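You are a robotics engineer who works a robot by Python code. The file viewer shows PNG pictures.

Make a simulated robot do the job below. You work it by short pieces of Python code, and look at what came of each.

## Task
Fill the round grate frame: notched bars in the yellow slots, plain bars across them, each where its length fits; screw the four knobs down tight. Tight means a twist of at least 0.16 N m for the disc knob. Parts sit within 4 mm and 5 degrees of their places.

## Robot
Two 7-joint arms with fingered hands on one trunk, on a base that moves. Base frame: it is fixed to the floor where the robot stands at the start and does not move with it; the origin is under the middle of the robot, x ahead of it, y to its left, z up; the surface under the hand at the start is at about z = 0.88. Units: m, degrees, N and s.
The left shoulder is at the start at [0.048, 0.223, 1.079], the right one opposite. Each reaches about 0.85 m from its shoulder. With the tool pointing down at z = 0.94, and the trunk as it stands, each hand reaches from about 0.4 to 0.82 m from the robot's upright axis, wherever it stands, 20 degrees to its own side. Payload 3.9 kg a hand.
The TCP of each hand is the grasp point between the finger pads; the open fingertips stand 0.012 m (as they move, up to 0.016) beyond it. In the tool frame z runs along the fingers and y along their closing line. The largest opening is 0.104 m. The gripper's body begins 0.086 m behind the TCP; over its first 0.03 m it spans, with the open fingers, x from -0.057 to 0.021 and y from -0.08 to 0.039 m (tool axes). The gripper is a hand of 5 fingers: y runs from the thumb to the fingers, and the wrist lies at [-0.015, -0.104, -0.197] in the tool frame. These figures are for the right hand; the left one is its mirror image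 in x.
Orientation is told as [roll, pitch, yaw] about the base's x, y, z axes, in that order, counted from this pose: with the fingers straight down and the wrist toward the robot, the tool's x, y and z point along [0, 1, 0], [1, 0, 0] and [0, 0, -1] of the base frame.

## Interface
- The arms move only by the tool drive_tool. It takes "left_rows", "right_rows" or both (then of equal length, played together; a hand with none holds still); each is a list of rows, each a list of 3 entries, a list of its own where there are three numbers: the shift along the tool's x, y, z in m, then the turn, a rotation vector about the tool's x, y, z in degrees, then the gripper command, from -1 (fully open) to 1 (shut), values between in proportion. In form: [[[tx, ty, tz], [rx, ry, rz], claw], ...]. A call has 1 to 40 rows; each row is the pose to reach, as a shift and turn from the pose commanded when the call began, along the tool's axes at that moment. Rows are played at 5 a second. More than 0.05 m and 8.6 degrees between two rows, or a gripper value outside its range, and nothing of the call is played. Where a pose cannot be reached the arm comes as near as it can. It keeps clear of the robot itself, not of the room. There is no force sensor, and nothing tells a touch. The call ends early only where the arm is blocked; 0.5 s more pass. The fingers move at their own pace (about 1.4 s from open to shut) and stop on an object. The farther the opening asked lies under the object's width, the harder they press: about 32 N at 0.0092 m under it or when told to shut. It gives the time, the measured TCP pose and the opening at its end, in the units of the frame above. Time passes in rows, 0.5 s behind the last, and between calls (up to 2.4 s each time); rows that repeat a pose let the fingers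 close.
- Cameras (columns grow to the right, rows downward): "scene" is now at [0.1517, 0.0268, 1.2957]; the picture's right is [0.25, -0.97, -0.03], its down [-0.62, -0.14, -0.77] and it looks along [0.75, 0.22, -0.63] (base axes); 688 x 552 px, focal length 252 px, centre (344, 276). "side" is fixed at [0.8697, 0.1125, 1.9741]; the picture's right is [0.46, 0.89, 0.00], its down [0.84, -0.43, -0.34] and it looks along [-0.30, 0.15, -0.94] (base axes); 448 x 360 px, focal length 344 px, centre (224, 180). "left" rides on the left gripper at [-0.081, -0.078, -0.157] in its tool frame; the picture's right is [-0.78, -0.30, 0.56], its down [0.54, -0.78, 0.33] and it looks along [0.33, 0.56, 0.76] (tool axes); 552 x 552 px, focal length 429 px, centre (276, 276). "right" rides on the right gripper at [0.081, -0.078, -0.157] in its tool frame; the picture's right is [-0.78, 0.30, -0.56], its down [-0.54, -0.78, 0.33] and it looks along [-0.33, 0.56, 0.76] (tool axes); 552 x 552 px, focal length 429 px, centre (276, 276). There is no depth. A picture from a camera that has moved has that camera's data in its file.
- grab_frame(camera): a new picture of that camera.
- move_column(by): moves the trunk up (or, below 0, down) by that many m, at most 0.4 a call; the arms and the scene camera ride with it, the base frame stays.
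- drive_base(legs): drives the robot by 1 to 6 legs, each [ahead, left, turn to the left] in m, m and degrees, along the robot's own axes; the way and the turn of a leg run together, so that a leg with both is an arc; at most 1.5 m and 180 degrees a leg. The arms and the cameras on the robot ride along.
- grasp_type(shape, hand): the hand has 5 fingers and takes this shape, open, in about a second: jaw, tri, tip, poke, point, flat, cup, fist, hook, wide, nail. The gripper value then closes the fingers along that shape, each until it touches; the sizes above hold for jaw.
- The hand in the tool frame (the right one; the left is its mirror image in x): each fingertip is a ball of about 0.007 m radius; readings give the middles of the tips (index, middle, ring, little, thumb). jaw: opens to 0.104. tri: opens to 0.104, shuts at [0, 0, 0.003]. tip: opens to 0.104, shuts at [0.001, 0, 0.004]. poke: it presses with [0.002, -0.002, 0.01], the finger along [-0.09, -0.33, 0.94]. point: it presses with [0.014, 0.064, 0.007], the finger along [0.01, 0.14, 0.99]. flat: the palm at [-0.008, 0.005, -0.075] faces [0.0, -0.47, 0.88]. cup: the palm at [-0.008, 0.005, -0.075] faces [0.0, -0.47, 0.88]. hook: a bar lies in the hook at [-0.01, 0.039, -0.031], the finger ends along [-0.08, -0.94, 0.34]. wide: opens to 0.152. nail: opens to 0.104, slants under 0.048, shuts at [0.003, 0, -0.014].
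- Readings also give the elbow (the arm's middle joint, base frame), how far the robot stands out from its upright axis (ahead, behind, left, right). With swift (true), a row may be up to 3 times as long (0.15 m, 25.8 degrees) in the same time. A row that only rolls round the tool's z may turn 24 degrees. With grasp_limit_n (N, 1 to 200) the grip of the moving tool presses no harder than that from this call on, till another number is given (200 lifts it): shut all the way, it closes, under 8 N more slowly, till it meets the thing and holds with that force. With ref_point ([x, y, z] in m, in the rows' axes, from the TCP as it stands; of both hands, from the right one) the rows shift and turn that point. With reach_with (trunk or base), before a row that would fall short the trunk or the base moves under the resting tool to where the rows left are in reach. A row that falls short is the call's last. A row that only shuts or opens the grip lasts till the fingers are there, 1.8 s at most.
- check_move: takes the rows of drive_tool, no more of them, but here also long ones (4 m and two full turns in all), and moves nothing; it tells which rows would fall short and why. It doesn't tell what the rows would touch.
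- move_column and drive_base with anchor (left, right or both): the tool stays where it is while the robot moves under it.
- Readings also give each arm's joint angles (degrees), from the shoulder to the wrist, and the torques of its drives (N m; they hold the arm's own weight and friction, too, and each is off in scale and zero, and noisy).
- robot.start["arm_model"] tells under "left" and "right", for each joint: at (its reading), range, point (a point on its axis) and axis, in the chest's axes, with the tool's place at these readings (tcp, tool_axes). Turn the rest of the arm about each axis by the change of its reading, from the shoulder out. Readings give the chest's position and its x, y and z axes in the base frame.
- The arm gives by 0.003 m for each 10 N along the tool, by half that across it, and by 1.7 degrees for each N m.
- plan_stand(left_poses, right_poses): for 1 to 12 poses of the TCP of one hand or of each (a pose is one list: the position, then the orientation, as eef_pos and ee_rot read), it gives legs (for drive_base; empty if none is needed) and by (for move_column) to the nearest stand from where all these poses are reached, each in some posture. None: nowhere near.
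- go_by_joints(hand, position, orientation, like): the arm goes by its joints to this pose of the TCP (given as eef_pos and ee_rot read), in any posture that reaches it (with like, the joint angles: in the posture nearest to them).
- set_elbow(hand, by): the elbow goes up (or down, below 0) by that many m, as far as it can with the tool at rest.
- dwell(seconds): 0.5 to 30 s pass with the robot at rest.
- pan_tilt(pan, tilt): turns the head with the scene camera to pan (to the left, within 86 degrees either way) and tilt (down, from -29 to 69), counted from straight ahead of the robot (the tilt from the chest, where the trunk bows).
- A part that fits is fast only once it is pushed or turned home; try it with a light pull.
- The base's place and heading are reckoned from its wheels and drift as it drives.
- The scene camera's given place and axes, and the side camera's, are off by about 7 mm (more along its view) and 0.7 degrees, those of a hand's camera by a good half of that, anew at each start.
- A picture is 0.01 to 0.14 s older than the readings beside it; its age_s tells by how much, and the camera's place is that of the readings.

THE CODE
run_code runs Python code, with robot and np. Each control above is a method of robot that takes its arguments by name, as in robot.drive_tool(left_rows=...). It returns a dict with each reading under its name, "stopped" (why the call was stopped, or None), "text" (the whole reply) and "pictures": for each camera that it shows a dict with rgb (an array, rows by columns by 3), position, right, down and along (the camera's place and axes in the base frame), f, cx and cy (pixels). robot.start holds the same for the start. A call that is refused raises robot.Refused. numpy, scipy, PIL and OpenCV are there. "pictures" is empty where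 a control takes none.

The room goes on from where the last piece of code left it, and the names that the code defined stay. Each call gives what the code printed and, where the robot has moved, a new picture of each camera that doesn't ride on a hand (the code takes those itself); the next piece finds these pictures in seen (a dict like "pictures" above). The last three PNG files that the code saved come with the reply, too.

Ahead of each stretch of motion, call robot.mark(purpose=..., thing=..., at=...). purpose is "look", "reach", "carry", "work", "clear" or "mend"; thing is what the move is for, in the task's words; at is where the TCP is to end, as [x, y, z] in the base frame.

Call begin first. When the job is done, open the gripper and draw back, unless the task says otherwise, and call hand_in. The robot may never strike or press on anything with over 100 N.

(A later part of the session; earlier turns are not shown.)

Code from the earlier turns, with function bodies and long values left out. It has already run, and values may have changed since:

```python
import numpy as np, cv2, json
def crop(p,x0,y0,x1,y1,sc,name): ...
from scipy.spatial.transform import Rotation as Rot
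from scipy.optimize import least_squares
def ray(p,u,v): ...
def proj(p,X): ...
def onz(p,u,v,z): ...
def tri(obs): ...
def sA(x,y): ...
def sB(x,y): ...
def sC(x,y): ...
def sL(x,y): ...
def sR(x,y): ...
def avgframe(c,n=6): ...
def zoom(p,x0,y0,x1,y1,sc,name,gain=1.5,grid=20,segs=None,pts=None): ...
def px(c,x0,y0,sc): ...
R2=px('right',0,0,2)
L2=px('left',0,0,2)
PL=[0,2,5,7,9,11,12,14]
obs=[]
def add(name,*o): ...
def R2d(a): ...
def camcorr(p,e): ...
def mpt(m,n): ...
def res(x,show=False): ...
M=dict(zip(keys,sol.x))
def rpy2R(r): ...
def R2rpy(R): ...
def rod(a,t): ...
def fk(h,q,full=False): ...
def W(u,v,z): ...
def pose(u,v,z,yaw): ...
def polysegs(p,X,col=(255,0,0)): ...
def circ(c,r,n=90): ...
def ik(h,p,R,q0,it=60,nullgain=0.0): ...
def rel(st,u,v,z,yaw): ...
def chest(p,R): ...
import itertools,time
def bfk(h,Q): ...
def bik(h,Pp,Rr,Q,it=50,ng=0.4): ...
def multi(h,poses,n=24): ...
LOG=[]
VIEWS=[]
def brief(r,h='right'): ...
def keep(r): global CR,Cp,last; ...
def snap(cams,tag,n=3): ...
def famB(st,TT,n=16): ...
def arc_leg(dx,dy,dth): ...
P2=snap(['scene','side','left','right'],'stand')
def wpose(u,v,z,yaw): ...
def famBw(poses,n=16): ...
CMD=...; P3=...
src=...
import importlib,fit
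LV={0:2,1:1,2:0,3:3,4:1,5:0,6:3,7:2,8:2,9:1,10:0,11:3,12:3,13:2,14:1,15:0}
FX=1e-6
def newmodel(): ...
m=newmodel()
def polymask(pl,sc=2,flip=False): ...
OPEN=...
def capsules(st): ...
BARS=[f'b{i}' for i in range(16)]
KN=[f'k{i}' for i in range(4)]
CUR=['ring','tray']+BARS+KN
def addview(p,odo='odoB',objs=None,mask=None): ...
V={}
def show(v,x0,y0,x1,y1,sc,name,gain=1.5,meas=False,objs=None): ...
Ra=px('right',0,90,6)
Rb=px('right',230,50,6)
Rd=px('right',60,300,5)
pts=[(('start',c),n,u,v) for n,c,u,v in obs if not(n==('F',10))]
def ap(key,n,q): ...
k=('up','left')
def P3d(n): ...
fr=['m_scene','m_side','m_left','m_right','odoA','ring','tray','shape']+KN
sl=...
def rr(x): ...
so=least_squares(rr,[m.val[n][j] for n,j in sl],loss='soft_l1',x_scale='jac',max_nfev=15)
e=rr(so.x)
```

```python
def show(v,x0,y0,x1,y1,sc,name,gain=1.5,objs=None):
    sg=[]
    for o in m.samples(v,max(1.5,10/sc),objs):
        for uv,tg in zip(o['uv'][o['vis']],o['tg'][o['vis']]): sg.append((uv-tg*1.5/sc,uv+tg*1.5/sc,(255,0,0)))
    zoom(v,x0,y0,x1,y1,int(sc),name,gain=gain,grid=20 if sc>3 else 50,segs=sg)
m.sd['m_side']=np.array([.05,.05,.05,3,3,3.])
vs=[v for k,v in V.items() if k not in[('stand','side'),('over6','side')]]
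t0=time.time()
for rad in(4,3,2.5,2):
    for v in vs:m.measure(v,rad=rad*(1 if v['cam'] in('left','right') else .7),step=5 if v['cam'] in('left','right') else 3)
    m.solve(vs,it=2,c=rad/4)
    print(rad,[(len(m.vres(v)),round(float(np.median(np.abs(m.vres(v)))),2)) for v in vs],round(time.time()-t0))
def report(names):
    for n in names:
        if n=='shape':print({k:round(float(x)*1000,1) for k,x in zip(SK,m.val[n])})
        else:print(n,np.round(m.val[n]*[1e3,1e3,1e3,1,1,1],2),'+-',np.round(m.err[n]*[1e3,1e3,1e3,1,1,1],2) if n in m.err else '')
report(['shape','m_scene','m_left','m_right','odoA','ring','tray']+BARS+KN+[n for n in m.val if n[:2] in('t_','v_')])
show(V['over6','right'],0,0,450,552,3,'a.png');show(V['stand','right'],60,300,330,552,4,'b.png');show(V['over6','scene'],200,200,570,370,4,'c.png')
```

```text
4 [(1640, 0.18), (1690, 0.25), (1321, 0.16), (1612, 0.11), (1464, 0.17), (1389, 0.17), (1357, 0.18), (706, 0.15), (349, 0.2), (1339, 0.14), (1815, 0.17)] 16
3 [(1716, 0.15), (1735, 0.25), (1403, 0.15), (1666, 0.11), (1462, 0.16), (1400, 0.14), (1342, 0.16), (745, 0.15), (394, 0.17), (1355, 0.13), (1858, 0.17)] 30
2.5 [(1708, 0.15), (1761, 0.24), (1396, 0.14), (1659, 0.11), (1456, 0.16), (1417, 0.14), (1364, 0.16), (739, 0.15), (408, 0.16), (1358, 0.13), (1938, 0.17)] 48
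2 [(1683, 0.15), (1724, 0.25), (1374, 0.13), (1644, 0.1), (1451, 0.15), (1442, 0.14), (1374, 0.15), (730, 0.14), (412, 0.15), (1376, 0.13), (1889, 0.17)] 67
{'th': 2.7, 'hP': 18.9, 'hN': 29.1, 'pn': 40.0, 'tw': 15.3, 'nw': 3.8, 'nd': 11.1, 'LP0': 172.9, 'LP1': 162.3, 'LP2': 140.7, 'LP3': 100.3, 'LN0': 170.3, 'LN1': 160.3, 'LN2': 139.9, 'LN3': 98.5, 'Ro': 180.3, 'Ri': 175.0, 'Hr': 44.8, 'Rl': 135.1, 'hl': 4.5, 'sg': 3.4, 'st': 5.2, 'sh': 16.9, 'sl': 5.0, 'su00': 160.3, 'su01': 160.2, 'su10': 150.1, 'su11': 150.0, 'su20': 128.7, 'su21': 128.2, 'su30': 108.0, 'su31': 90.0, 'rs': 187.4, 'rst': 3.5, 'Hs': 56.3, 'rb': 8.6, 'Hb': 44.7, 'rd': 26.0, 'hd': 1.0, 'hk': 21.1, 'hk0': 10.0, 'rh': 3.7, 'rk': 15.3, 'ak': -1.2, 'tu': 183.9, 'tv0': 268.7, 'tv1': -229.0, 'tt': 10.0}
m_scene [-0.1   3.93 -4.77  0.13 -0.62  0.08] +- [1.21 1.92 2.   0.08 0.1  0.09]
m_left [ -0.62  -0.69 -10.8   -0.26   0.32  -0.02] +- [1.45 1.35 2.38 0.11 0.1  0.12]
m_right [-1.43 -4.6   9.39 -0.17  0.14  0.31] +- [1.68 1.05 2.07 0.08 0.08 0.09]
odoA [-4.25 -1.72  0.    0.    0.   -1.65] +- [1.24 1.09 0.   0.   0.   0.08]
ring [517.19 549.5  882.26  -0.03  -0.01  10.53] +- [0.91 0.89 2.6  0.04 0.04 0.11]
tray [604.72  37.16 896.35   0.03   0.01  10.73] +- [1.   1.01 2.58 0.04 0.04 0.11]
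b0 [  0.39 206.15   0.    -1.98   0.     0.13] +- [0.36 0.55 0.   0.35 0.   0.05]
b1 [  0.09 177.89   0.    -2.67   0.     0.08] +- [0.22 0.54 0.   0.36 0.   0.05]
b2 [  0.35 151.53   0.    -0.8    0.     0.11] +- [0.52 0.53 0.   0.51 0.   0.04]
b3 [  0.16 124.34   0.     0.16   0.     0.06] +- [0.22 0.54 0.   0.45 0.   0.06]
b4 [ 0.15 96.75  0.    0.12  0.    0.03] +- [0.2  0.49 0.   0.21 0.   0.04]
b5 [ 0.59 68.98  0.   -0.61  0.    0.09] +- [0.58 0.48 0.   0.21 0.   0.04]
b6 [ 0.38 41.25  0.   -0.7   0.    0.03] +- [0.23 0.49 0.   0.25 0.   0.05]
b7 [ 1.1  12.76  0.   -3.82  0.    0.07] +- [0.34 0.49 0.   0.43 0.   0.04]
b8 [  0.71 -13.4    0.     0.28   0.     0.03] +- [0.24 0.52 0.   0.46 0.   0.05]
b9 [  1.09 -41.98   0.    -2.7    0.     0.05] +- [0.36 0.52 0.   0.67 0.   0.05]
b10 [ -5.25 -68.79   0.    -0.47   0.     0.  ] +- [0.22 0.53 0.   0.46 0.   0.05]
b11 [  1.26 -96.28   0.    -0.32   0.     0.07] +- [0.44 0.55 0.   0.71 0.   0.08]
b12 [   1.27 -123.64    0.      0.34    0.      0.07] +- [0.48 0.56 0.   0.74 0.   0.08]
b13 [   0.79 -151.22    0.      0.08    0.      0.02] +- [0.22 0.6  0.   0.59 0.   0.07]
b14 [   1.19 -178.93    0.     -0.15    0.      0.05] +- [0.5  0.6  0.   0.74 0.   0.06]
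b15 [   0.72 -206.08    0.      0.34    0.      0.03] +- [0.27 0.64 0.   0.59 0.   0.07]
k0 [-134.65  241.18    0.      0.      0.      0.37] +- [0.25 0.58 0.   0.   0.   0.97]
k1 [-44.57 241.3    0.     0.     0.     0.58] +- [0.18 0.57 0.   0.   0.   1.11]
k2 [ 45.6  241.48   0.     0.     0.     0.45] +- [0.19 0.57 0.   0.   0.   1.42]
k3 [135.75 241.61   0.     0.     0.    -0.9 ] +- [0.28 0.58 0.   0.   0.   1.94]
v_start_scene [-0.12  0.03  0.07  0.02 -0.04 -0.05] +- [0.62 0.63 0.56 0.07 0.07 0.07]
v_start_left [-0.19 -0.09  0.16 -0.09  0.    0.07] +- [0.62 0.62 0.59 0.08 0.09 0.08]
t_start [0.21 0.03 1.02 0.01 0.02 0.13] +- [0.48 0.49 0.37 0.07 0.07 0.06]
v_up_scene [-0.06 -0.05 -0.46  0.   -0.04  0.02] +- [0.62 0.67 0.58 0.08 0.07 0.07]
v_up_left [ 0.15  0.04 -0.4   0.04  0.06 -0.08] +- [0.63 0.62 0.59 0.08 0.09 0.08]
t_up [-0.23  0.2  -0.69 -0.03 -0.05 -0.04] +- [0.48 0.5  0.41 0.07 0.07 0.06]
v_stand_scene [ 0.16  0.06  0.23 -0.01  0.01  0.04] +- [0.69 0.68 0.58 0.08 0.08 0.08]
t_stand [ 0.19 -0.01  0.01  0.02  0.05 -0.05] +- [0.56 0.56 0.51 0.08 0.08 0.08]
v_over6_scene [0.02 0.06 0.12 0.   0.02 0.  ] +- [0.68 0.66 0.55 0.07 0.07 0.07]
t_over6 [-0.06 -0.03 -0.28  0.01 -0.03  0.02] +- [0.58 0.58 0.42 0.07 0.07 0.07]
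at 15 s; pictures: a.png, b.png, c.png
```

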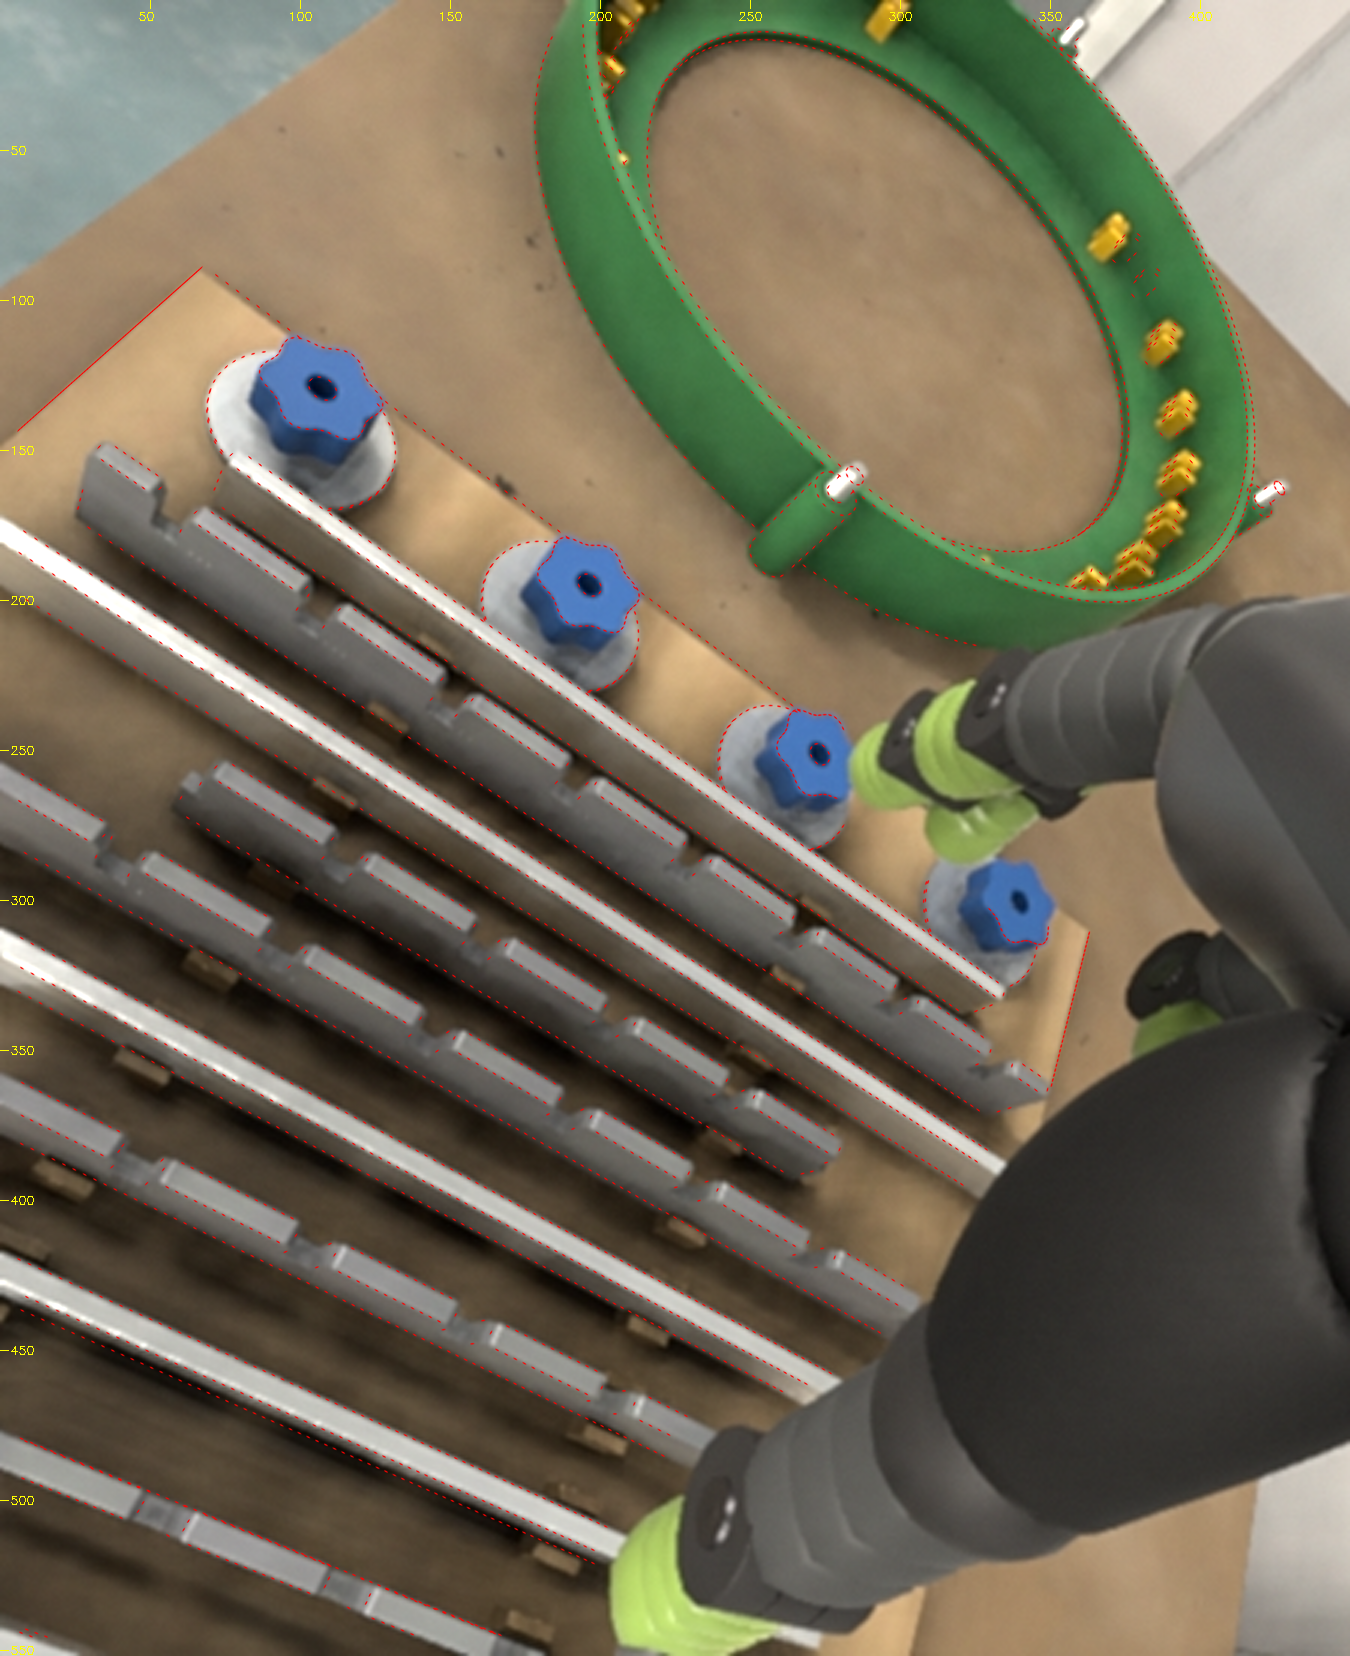

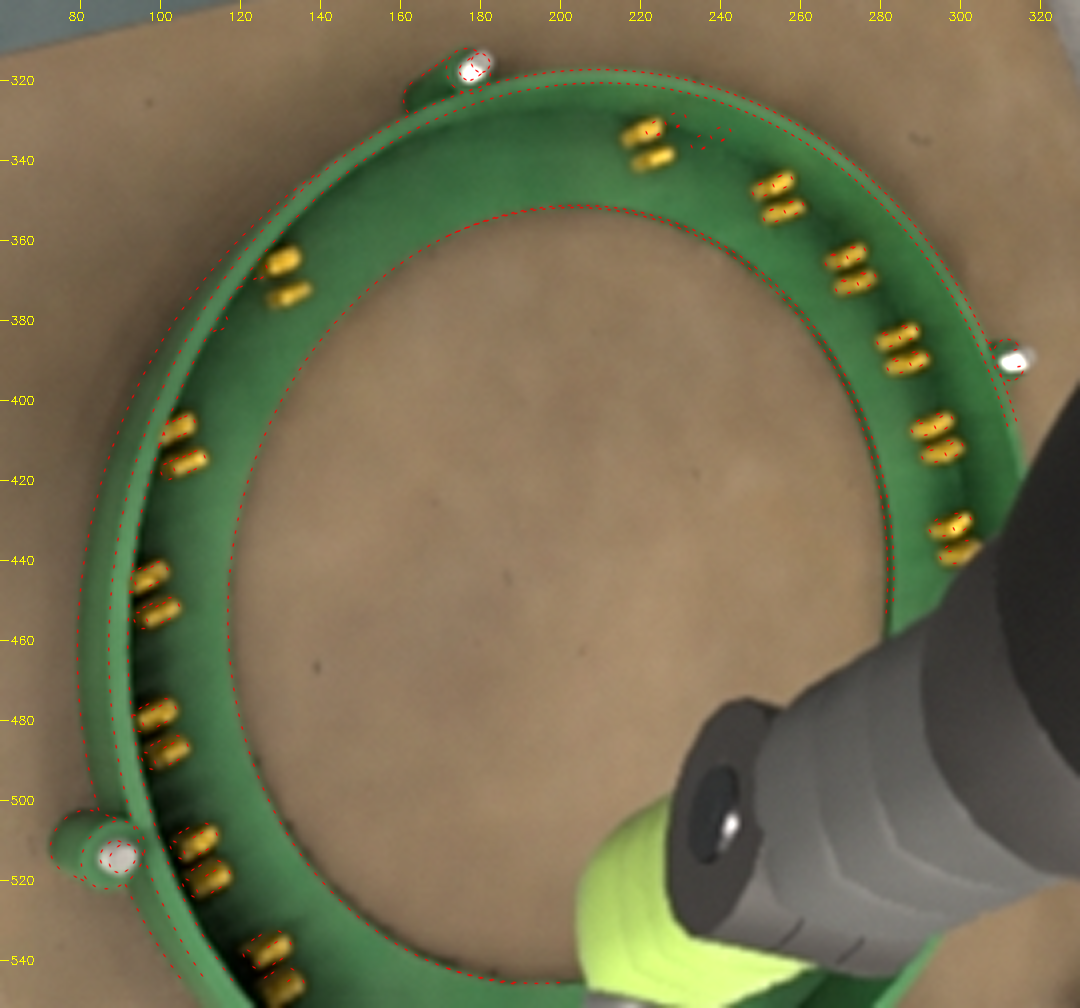

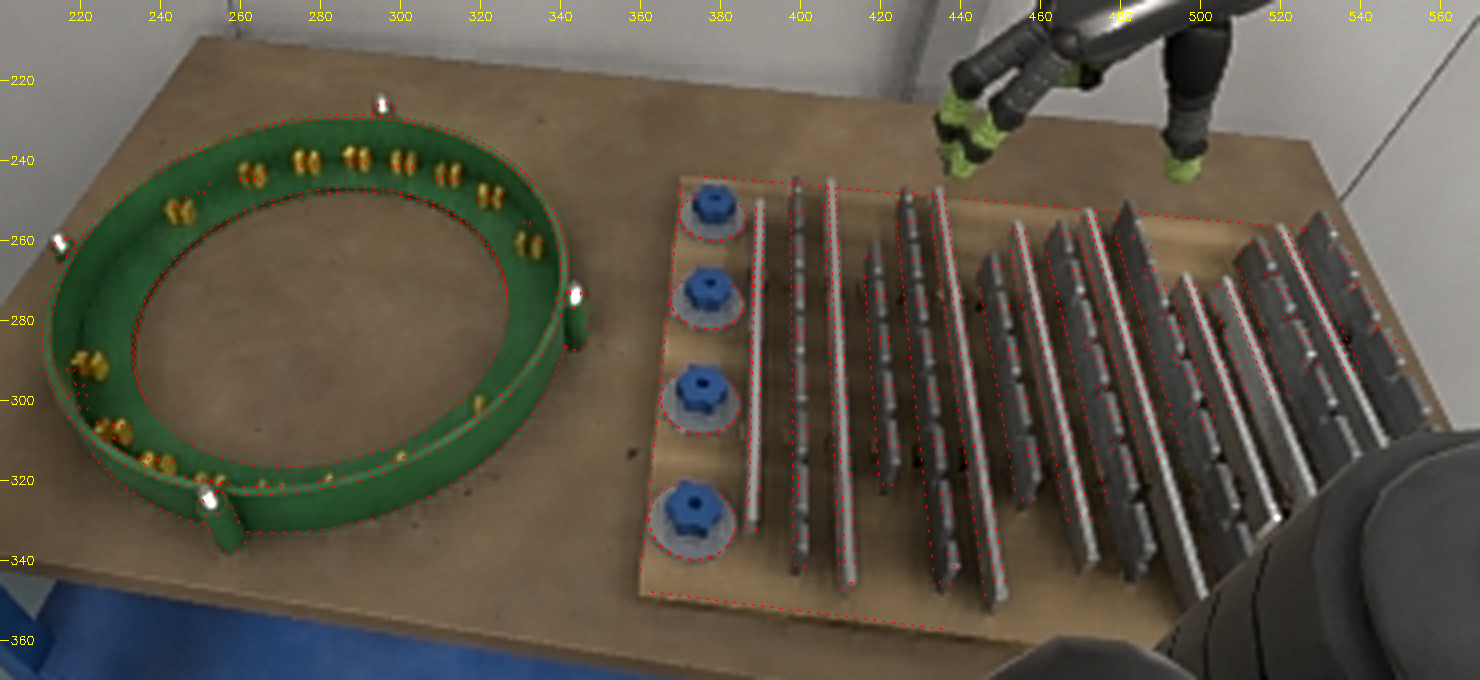

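```python
for k in('su30','su31'):m.val['shape'][SK.index(k)]=m.mu['shape'][SK.index(k)]=.0875
def ballsegs(v,X,r,col=(255,0,0),Tc=None):
    Tc=m.cam(v) if Tc is None else Tc;d=X-Tc[:3,3];d/=np.linalg.norm(d);a=np.cross(d,[0.3,0.2,1]);a/=np.linalg.norm(a);b=np.cross(d,a);t=np.linspace(0,2*np.pi,41)
    uv=m.prj(v,X+r*(np.cos(t)[:,None]*a+np.sin(t)[:,None]*b),Tc);return [(uv[i],uv[i+1],col) for i in range(0,40,2)]
v=V['over6','right'];Tt=m.tool(v);sg=[]
for f in v['state']['right_fingertips']:
    X=(Tt@np.r_[f,1])[:3];sg+=ballsegs(v,X,.007)+ballsegs(v,X,.007,(0,0,255),Tt@m.MOUNT)
zoom(v,270,210,400,310,9,'a.png',gain=1.3,grid=10,segs=sg);zoom(v,180,460,310,552,9,'b.png',gain=1.3,grid=10,segs=sg)
v=V['over6','scene'];sg=[]
for f in v['state']['right_fingertips']:
    X=(Tt@np.r_[f,1])[:3];sg+=ballsegs(v,X,.007)
zoom(v,420,150,560,260,9,'c.png',gain=1.6,grid=10,segs=sg)
```

```text
at 15 s; pictures: a.png, b.png, c.png
```

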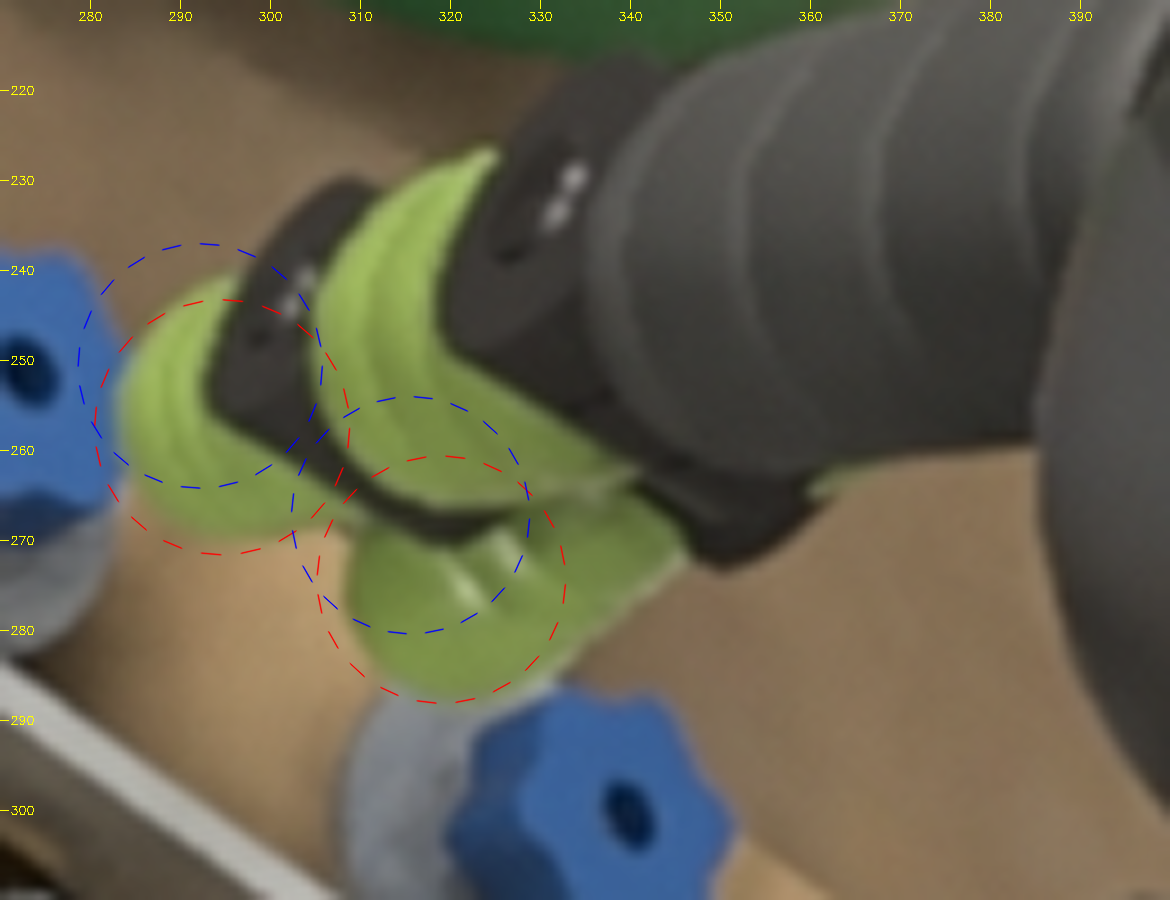

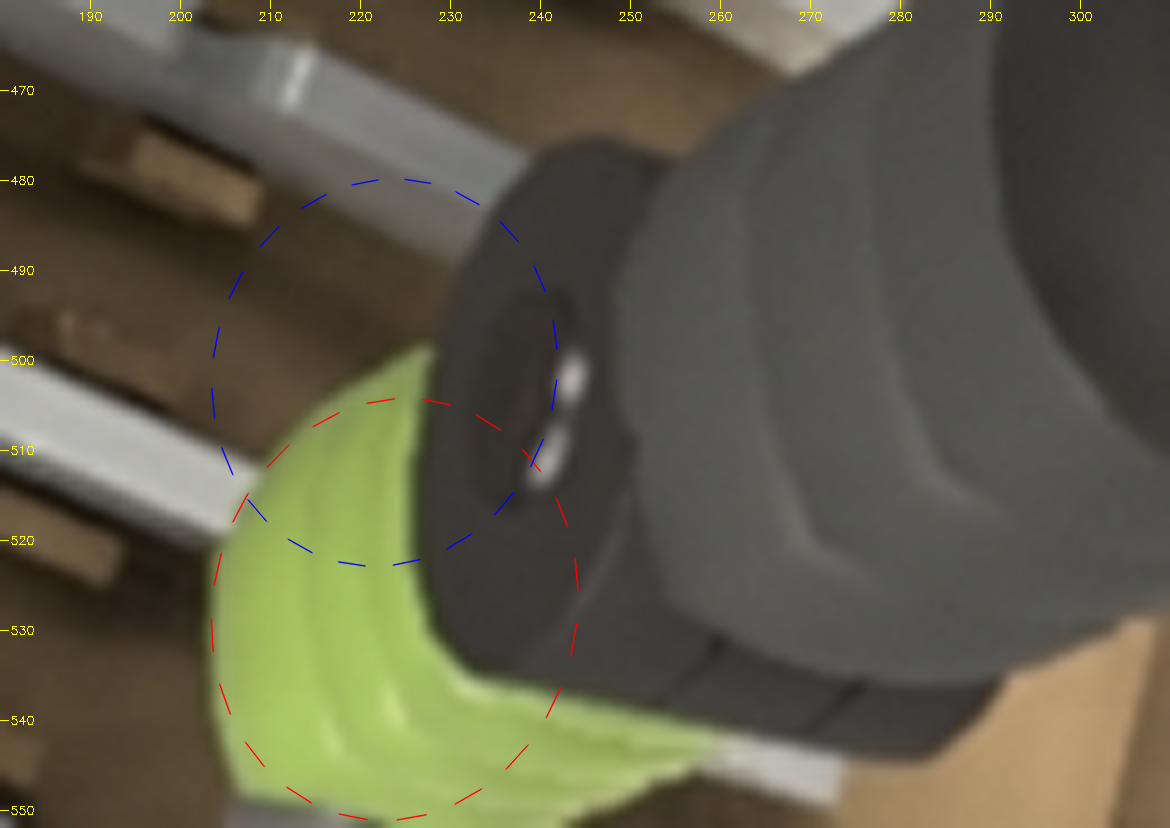

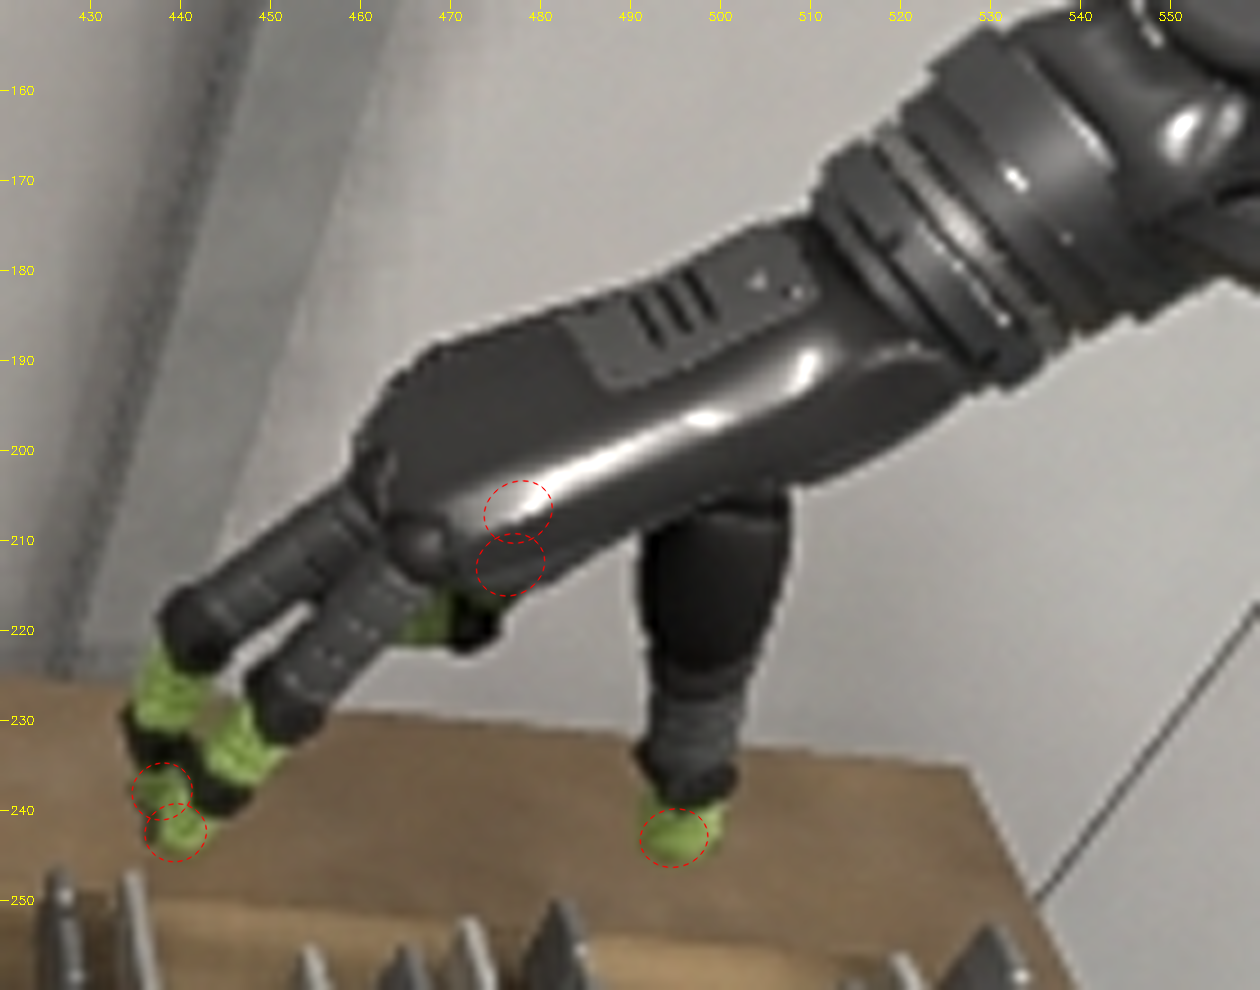

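```python
from scipy.spatial.transform import Slerp
GR=-1.
def g_of(op): return float(np.clip(1-2*op/0.103,-1,1))
def plan(wps,acc=0.014,start=None):
    """wps: dict(p,R,g,v,b); returns list of (p,R,g) at 5 Hz"""
    p0,R0_,g0=start or (CMD[0],CMD[1],GR)
    Ps=[np.array(p0)];Rs=[R0_];Gs=[g0];Vs=[];Bs=[]
    for w in wps:
        Ps.append(np.array(w.get('p',Ps[-1]),float));Rs.append(w.get('R',Rs[-1]));Gs.append(w.get('g',Gs[-1]));Vs.append(w.get('v',.042));Bs.append(w.get('b',.03))
    n=len(wps);Ps=np.array(Ps);sl=Slerp(np.arange(n+1),Rot.from_matrix(Rs))
    rv=[Rot.from_matrix(Rs[i].T@Rs[i+1]).magnitude() for i in range(n)]
    L=np.maximum(np.maximum(np.linalg.norm(np.diff(Ps,axis=0),axis=1),np.array(rv)*.31),1e-4);Lc=np.r_[0,np.cumsum(L)]
    s_=np.unique(np.r_[np.arange(0,Lc[-1],.0005),Lc]);u=np.interp(s_,Lc,np.arange(n+1))
    lin=lambda x:np.stack([np.interp(x,Lc,Ps[:,j]) for j in range(3)],-1)
    X=lin(s_);vm=np.array(Vs)[np.minimum(u.astype(int),n-1)]
    for i in range(1,n):
        b=min(Bs[i-1],L[i-1]*(.5 if i>1 else .9),L[i]*(.5 if i<n-1 else .9))
        if b<=0:continue
        k=np.abs(s_-Lc[i])<b;t=((s_[k]-Lc[i]+b)/(2*b))[:,None];X[k]=(1-t)**2*lin(Lc[i]-b)+2*t*(1-t)*Ps[i]+t**2*lin(Lc[i]+b)
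    ds=np.diff(s_);vm[0]=min(vm[0],acc*.5);vm[-1]=min(vm[-1],acc*.25)
    for i in range(1,len(vm)):vm[i]=min(vm[i],np.sqrt(vm[i-1]**2+2*acc*ds[i-1]))
    for i in range(len(vm)-2,-1,-1):vm[i]=min(vm[i],np.sqrt(vm[i+1]**2+2*acc*ds[i]))
    t=np.r_[0,np.cumsum(ds/((vm[1:]+vm[:-1])/2))];N=int(np.ceil(t[-1]-1e-6));tt=np.linspace(0,t[-1],N+1)[1:]
    uu=np.clip(np.interp(tt,t,u),0,n);RR=sl(uu).as_matrix()
    return [(np.array([np.interp(a,t,X[:,j]) for j in range(3)]),RR[i],float(np.interp(uu[i],np.arange(n+1),Gs))) for i,a in enumerate(tt)]
def torows(tr):
    p0,R0_=CMD
    return [[list(map(float,R0_.T@(p-p0))),list(map(float,Rot.from_matrix(R0_.T@R).as_rotvec(degrees=True))),float(g)] for p,R,g in tr]
def play(tr,check=True,**kw):
    global CMD,GR
    rows=torows(tr)
    if check:
        c=robot.check_move(right_rows=rows)['text']
        if VERB or 'short' in c:print('check:',c)
        if 'short' in c and not c.lower().startswith(OKTXT):raise RuntimeError('check failed')
    r=keep(robot.drive_tool(right_rows=rows,**kw));CMD=(tr[-1][0],tr[-1][1]);GR=tr[-1][2];LOG[-1]['cmd']=CMD
    e=np.array(r['right_eef_pos'])-CMD[0];er=Rot.from_matrix(rpy2R(r['right_ee_rot'])@CMD[1].T).as_rotvec(degrees=True)
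    print(f"rows {len(rows)} t {r['clock']} stopped {r['stopped']} err mm {np.round(e*1e3,1)} deg {np.round(er,1)} open {r['right_opening']} q {r['right_joint angles']}")
    if r['stopped']:print(r['text']);raise RuntimeError('stopped')
    return r
VERB=True;OKTXT='zzz'
def yawof(T): return np.degrees(np.arctan2(T[1,0],T[0,0]))
def barpose(i,depth=.007):
    T=m.pose(f'b{i}');h=m.sh('hP' if i in PL else 'hN');p=(T@[0,0,h-depth,1])[:3]+[0,0,.0035]
    return p,rpy2R([0,0,yawof(T)+90])
UP=np.array([0,0,1.])
p,R=barpose(6);print(p,R2rpy(R))
tr=plan([dict(p=p+UP*.075,R=R,g=g_of(.016),v=.025),dict(p=p+UP*.035,v=.02)])
print(len(tr));print(robot.check_move(right_rows=torows(tr))['text'])
```

```text
[0.5974 0.078  0.9219] [  0.       0.     100.7596]
7
every row is in reach
right fingertips at the last pose, as now bent (base frame): [[0.579, 0.133, 0.954], [0.595, 0.138, 0.953], [0.623, 0.076, 1.012], [0.634, 0.077, 1.019], [0.609, 0.019, 0.955]]
at 15 s; pictures: scene, side
```

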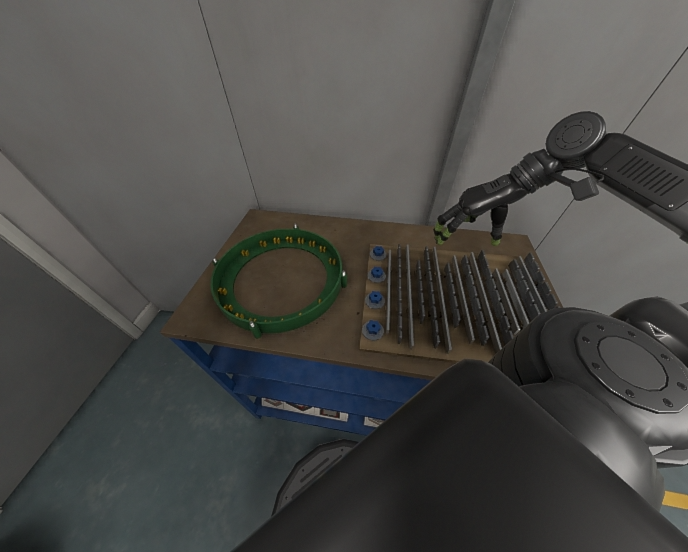

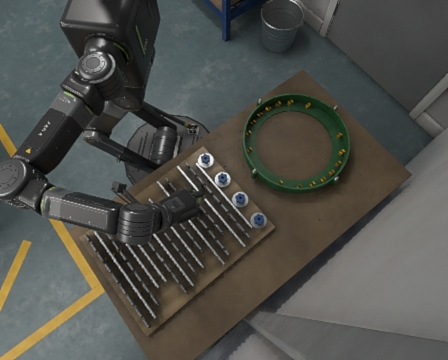

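```python
def play(tr,check=True,**kw):
    global CMD,GR
    rows=torows(tr)
    if check:
        c=robot.check_move(right_rows=rows)['text']
        if not c.startswith('every row is in reach'):print('check:',c);raise RuntimeError('check failed')
    r=keep(robot.drive_tool(right_rows=rows,**kw));CMD=(tr[-1][0],tr[-1][1]);GR=tr[-1][2];LOG[-1]['cmd']=CMD
    e=np.array(r['right_eef_pos'])-CMD[0];er=Rot.from_matrix(rpy2R(r['right_ee_rot'])@CMD[1].T).as_rotvec(degrees=True)
    print(f"rows {len(rows)} t {r['clock']} stopped {r['stopped']} err mm {np.round(e*1e3,1)} deg {np.round(er,1)} open {r['right_opening']} q {r['right_joint angles']}")
    if r['stopped']:print(r['text']);raise RuntimeError('stopped')
    return r
def L3(p): return [float(x) for x in p]
robot.mark(purpose='reach',thing='short notched bar',at=L3(p))
r=play(tr);print(r['right_fingertips'])
Q=snap(['scene','right'],'h6')
for c in Q:V['h6',c]=addview(Q[c])
show(V['h6','right'],0,0,552,552,2,'a.png',gain=1.3);zoom(Q['scene'],400,200,540,330,8,'b.png',gain=1.8,grid=10)
```

```text
rows 7 t 16.5 stopped None err mm [-0.4 -0.3 -0.3] deg [0.  0.  0.2] open 0.0182 q [88.6, 114.1, -103.9, 103.4, 123.7, -58.9, -73.0]
[[0.0081, 0.0109, 0.0026], [-0.009, 0.0129, 0.0022], [-0.0257, -0.0068, -0.0558], [-0.036, -0.0083, -0.063], [0.0011, -0.0125, 0.0022]]
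at 17 s; pictures: scene, side, a.png, b.png
```

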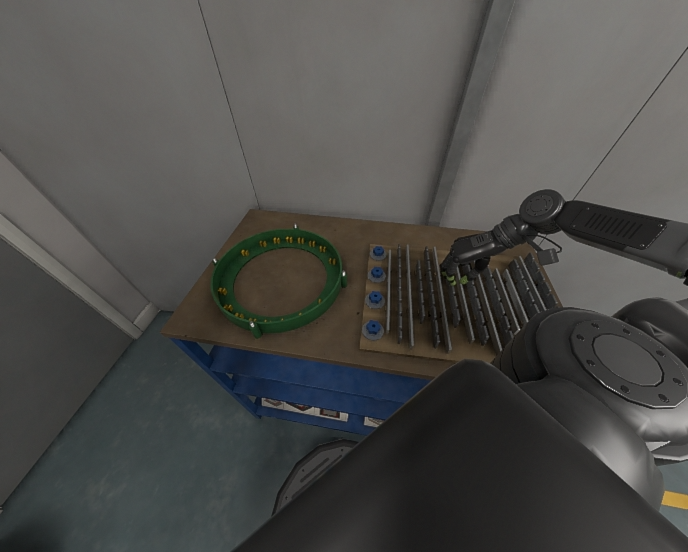

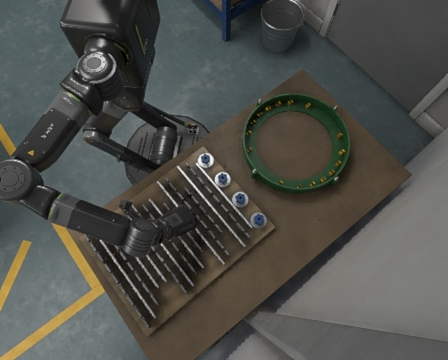

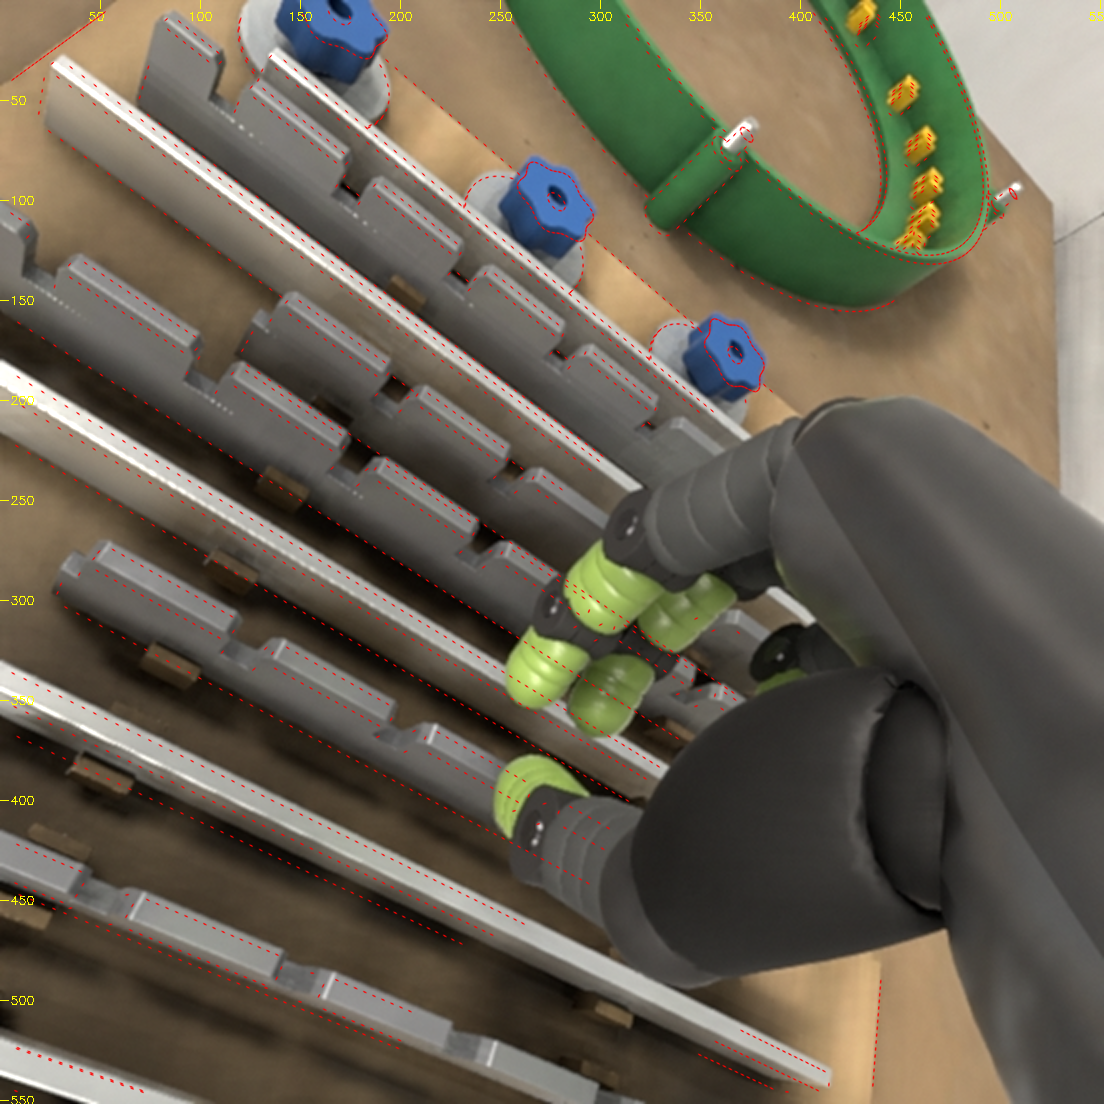

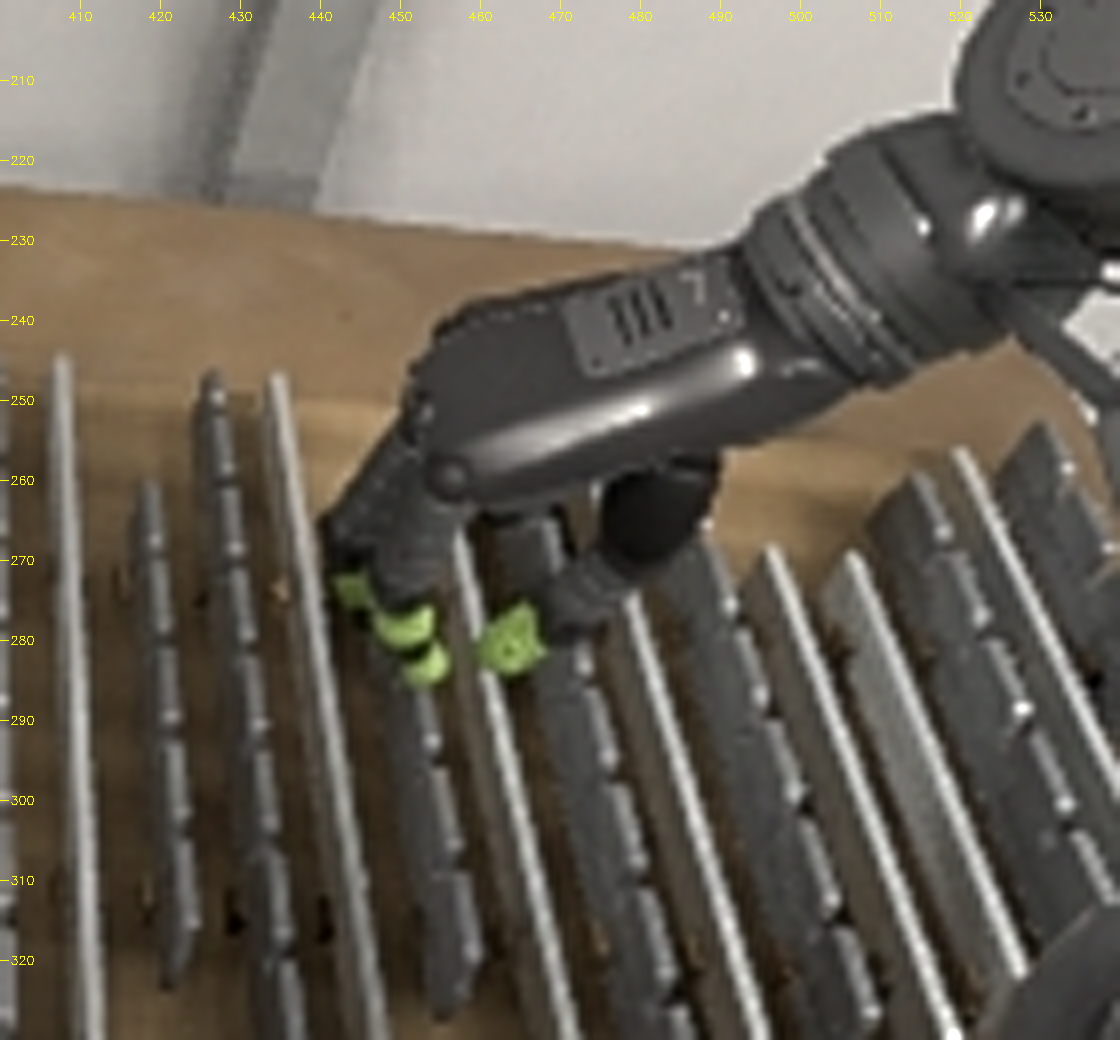

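```python
NARROW=[(1104,520),(920,385),(830,385),(630,480),(595,495),(550,570),(520,610),(490,680),(515,720),(510,750),(480,790),(495,870),(560,915),(640,990),(720,995),(930,945),(990,1104),(1104,1104)]
MN=polymask(NARROW);V['h6','right']['mask']=MN
g_=robot.grab_frame(camera='right');print({k:v for k,v in g_.items() if k not in('pictures',)})
vs=[v for k,v in V.items() if k not in[('stand','side'),('over6','side')]]
new=[V['h6','right'],V['h6','scene']]
for rad in(4,3):
    for v in new:m.measure(v,rad=rad*(1 if v['cam']=='right' else .5),step=5)
    m.solve(new,free=lambda n:n in('t_h6','v_h6_scene'),it=2,c=1)
print(m.val['t_h6'])
for rad in(2.5,2):
    for v in vs:m.measure(v,rad=rad*(1 if v['cam'] in('left','right') else .7),step=5 if v['cam'] in('left','right') else 3)
    m.solve(vs,it=2,c=.5)
report(['shape','m_scene','m_left','m_right','ring','tray','b6','b7']+[n for n in m.val if n[:2] in('t_',)])
v=V['h6','right'];Tt=m.tool(v);sg=[]
for f in v['state']['right_fingertips']:
    X=(Tt@np.r_[f,1])[:3];sg+=ballsegs(v,X,.007)
zoom(v,220,270,380,450,6,'a.png',gain=1.3,grid=10,segs=sg)
print(toe(Tt)[:3]-CMD[0],R2rpy(Tt[:3,:3]),R2rpy(CMD[1]),barpose(6)[0])
```

```text
{'stopped': None, 'text': 'taken', 'taken': ''}
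[-0.0002 -0.0012  0.0015  0.015   0.1248  0.1463]
{'th': 2.7, 'hP': 18.9, 'hN': 29.1, 'pn': 39.9, 'tw': 15.1, 'nw': 3.7, 'nd': 11.0, 'LP0': 172.2, 'LP1': 162.0, 'LP2': 140.4, 'LP3': 100.1, 'LN0': 170.1, 'LN1': 160.3, 'LN2': 139.8, 'LN3': 98.6, 'Ro': 180.0, 'Ri': 174.7, 'Hr': 45.0, 'Rl': 134.9, 'hl': 4.8, 'sg': 3.4, 'st': 5.2, 'sh': 16.6, 'sl': 5.1, 'su00': 160.0, 'su01': 159.9, 'su10': 149.9, 'su11': 149.8, 'su20': 128.6, 'su21': 128.0, 'su30': 84.5, 'su31': 86.4, 'rs': 187.1, 'rst': 3.5, 'Hs': 56.6, 'rb': 8.4, 'Hb': 45.3, 'rd': 26.0, 'hd': 1.1, 'hk': 21.1, 'hk0': 10.0, 'rh': 3.7, 'rk': 15.2, 'ak': -1.3, 'tu': 183.6, 'tv0': 268.2, 'tv1': -228.7, 'tt': 10.0}
m_scene [-0.07  3.63 -4.51  0.14 -0.62  0.08] +- [1.16 1.89 1.95 0.07 0.09 0.09]
m_left [ -0.22  -1.06 -10.91  -0.25   0.31   0.  ] +- [1.42 1.29 2.35 0.11 0.1  0.11]
m_right [-1.29 -4.8   9.52 -0.2   0.13  0.33] +- [1.66 0.98 2.02 0.07 0.07 0.09]
ring [516.82 549.27 883.09  -0.03  -0.02  10.52] +- [0.83 0.79 2.55 0.04 0.04 0.1 ]
tray [604.55  37.85 897.21   0.04   0.01  10.75] +- [0.9  0.91 2.54 0.04 0.04 0.1 ]
b6 [ 0.47 41.03  0.   -1.1   0.    0.03] +- [0.19 0.48 0.   0.22 0.   0.05]
b7 [ 0.94 12.56  0.   -4.61  0.    0.07] +- [0.32 0.48 0.   0.36 0.   0.04]
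t_start [ 0.23 -0.02  0.77  0.01  0.    0.12] +- [0.47 0.49 0.34 0.07 0.06 0.06]
t_up [-0.2   0.25 -0.69 -0.03 -0.06 -0.05] +- [0.48 0.5  0.41 0.07 0.07 0.06]
t_stand [ 0.12 -0.06 -0.07  0.02  0.03 -0.05] +- [0.55 0.56 0.5  0.08 0.07 0.07]
t_over6 [ 0.12  0.6  -0.57 -0.02 -0.06 -0.03] +- [0.43 0.42 0.33 0.06 0.06 0.06]
t_h6 [-0.17 -0.58  0.6   0.03  0.08  0.08] +- [0.43 0.42 0.39 0.06 0.06 0.06]
[-0.0005  0.0008  0.0002] [  0.1694  -0.0602 100.9548] [  0.       0.     100.7596] [0.5973 0.0786 0.9229]
at 17 s; pictures: a.png
```

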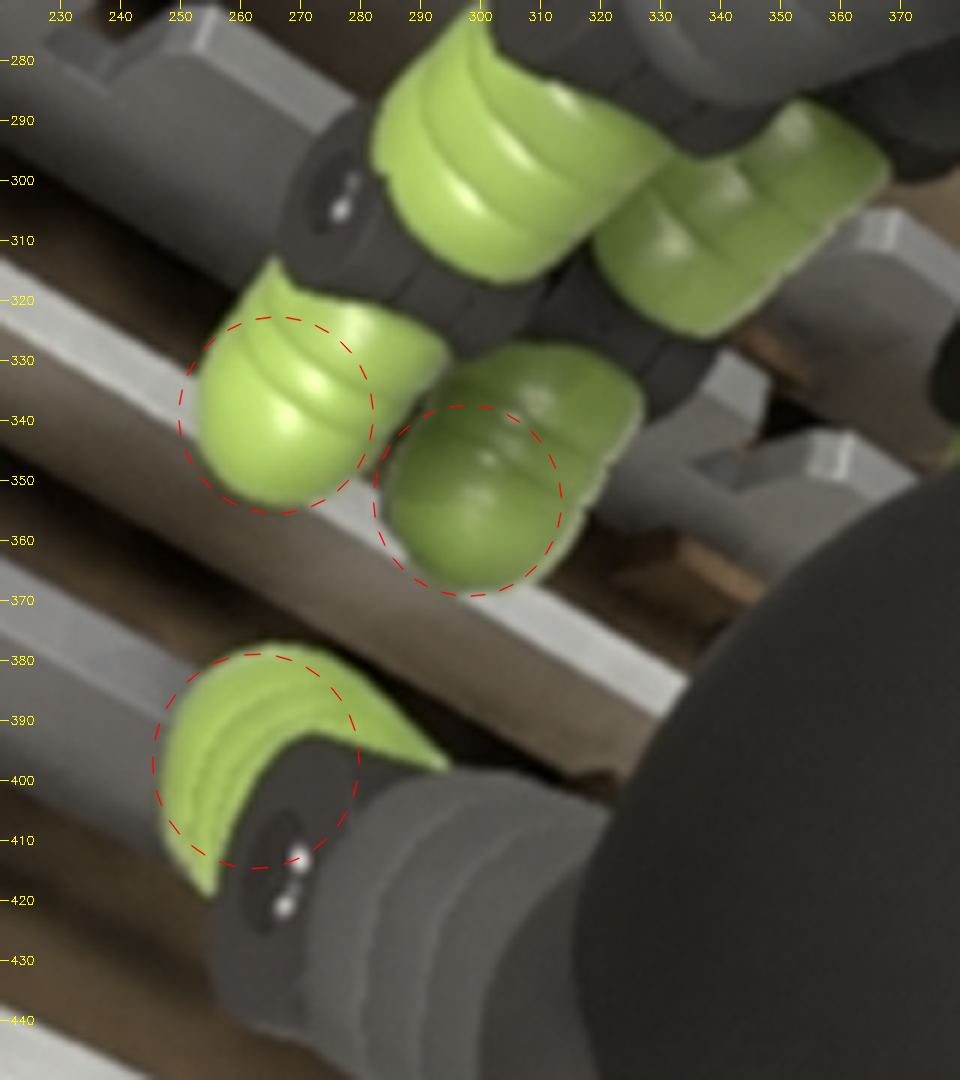

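```python
q=avgframe('right',3);print(q['position'],V['h6','right']['position'],np.abs(q['rgb'].astype(float)-V['h6','right']['rgb']).mean())
zoom(q,220,270,380,450,4,'a.png',gain=1.3,grid=10,segs=sg)
print(open('now.json').read()[:1500])
```

```text
[ 0.5318 -0.013   1.1143] [ 0.5318 -0.013   1.1143] 0.7441637348596233
{"scene": "pics/084_scene", "side": "pics/084_side"}
at 17 s; pictures: a.png
```

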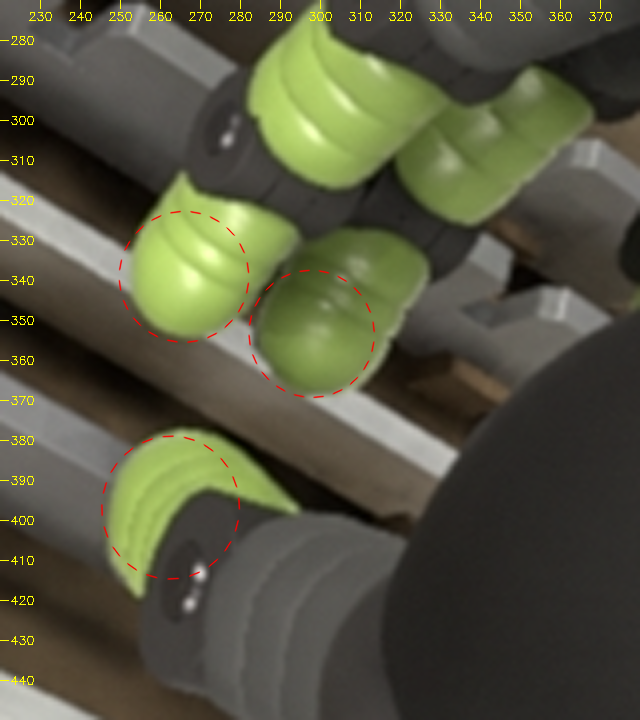

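```python
p,R=barpose(6,.0075);p=p+[0,0,-.001];print(p)
tr=plan([dict(p=p,R=R,v=.012)]);tr.append((p,R,1.))
robot.mark(purpose='reach',thing='short notched bar',at=L3(p))
r=play(tr,grasp_limit_n=20);print(r['right_fingertips'],r['right_joint torques'])
Q=snap(['right'],'g6');V['g6','right']=v=addview(Q['right'],mask=MN)
show(v,0,0,552,552,2,'a.png',gain=1.3)
```

```text
[0.5973 0.0786 0.9214]
rows 5 t 18.9 stopped None err mm [-0.2 -0.8 -0.4] deg [0.  0.  0.1] open 0.0 q [90.1, 112.3, -111.3, 101.4, 124.8, -54.1, -77.0]
[[0.0099, 0.0044, 0.0047], [-0.0094, 0.0059, 0.0031], [-0.0254, -0.0067, -0.058], [-0.0358, -0.0083, -0.063], [0.0007, -0.009, 0.0018]] [2.1, 0.78, 9.08, -0.11, 0.33, -0.2, -0.03]
at 19 s; pictures: scene, side, a.png
```

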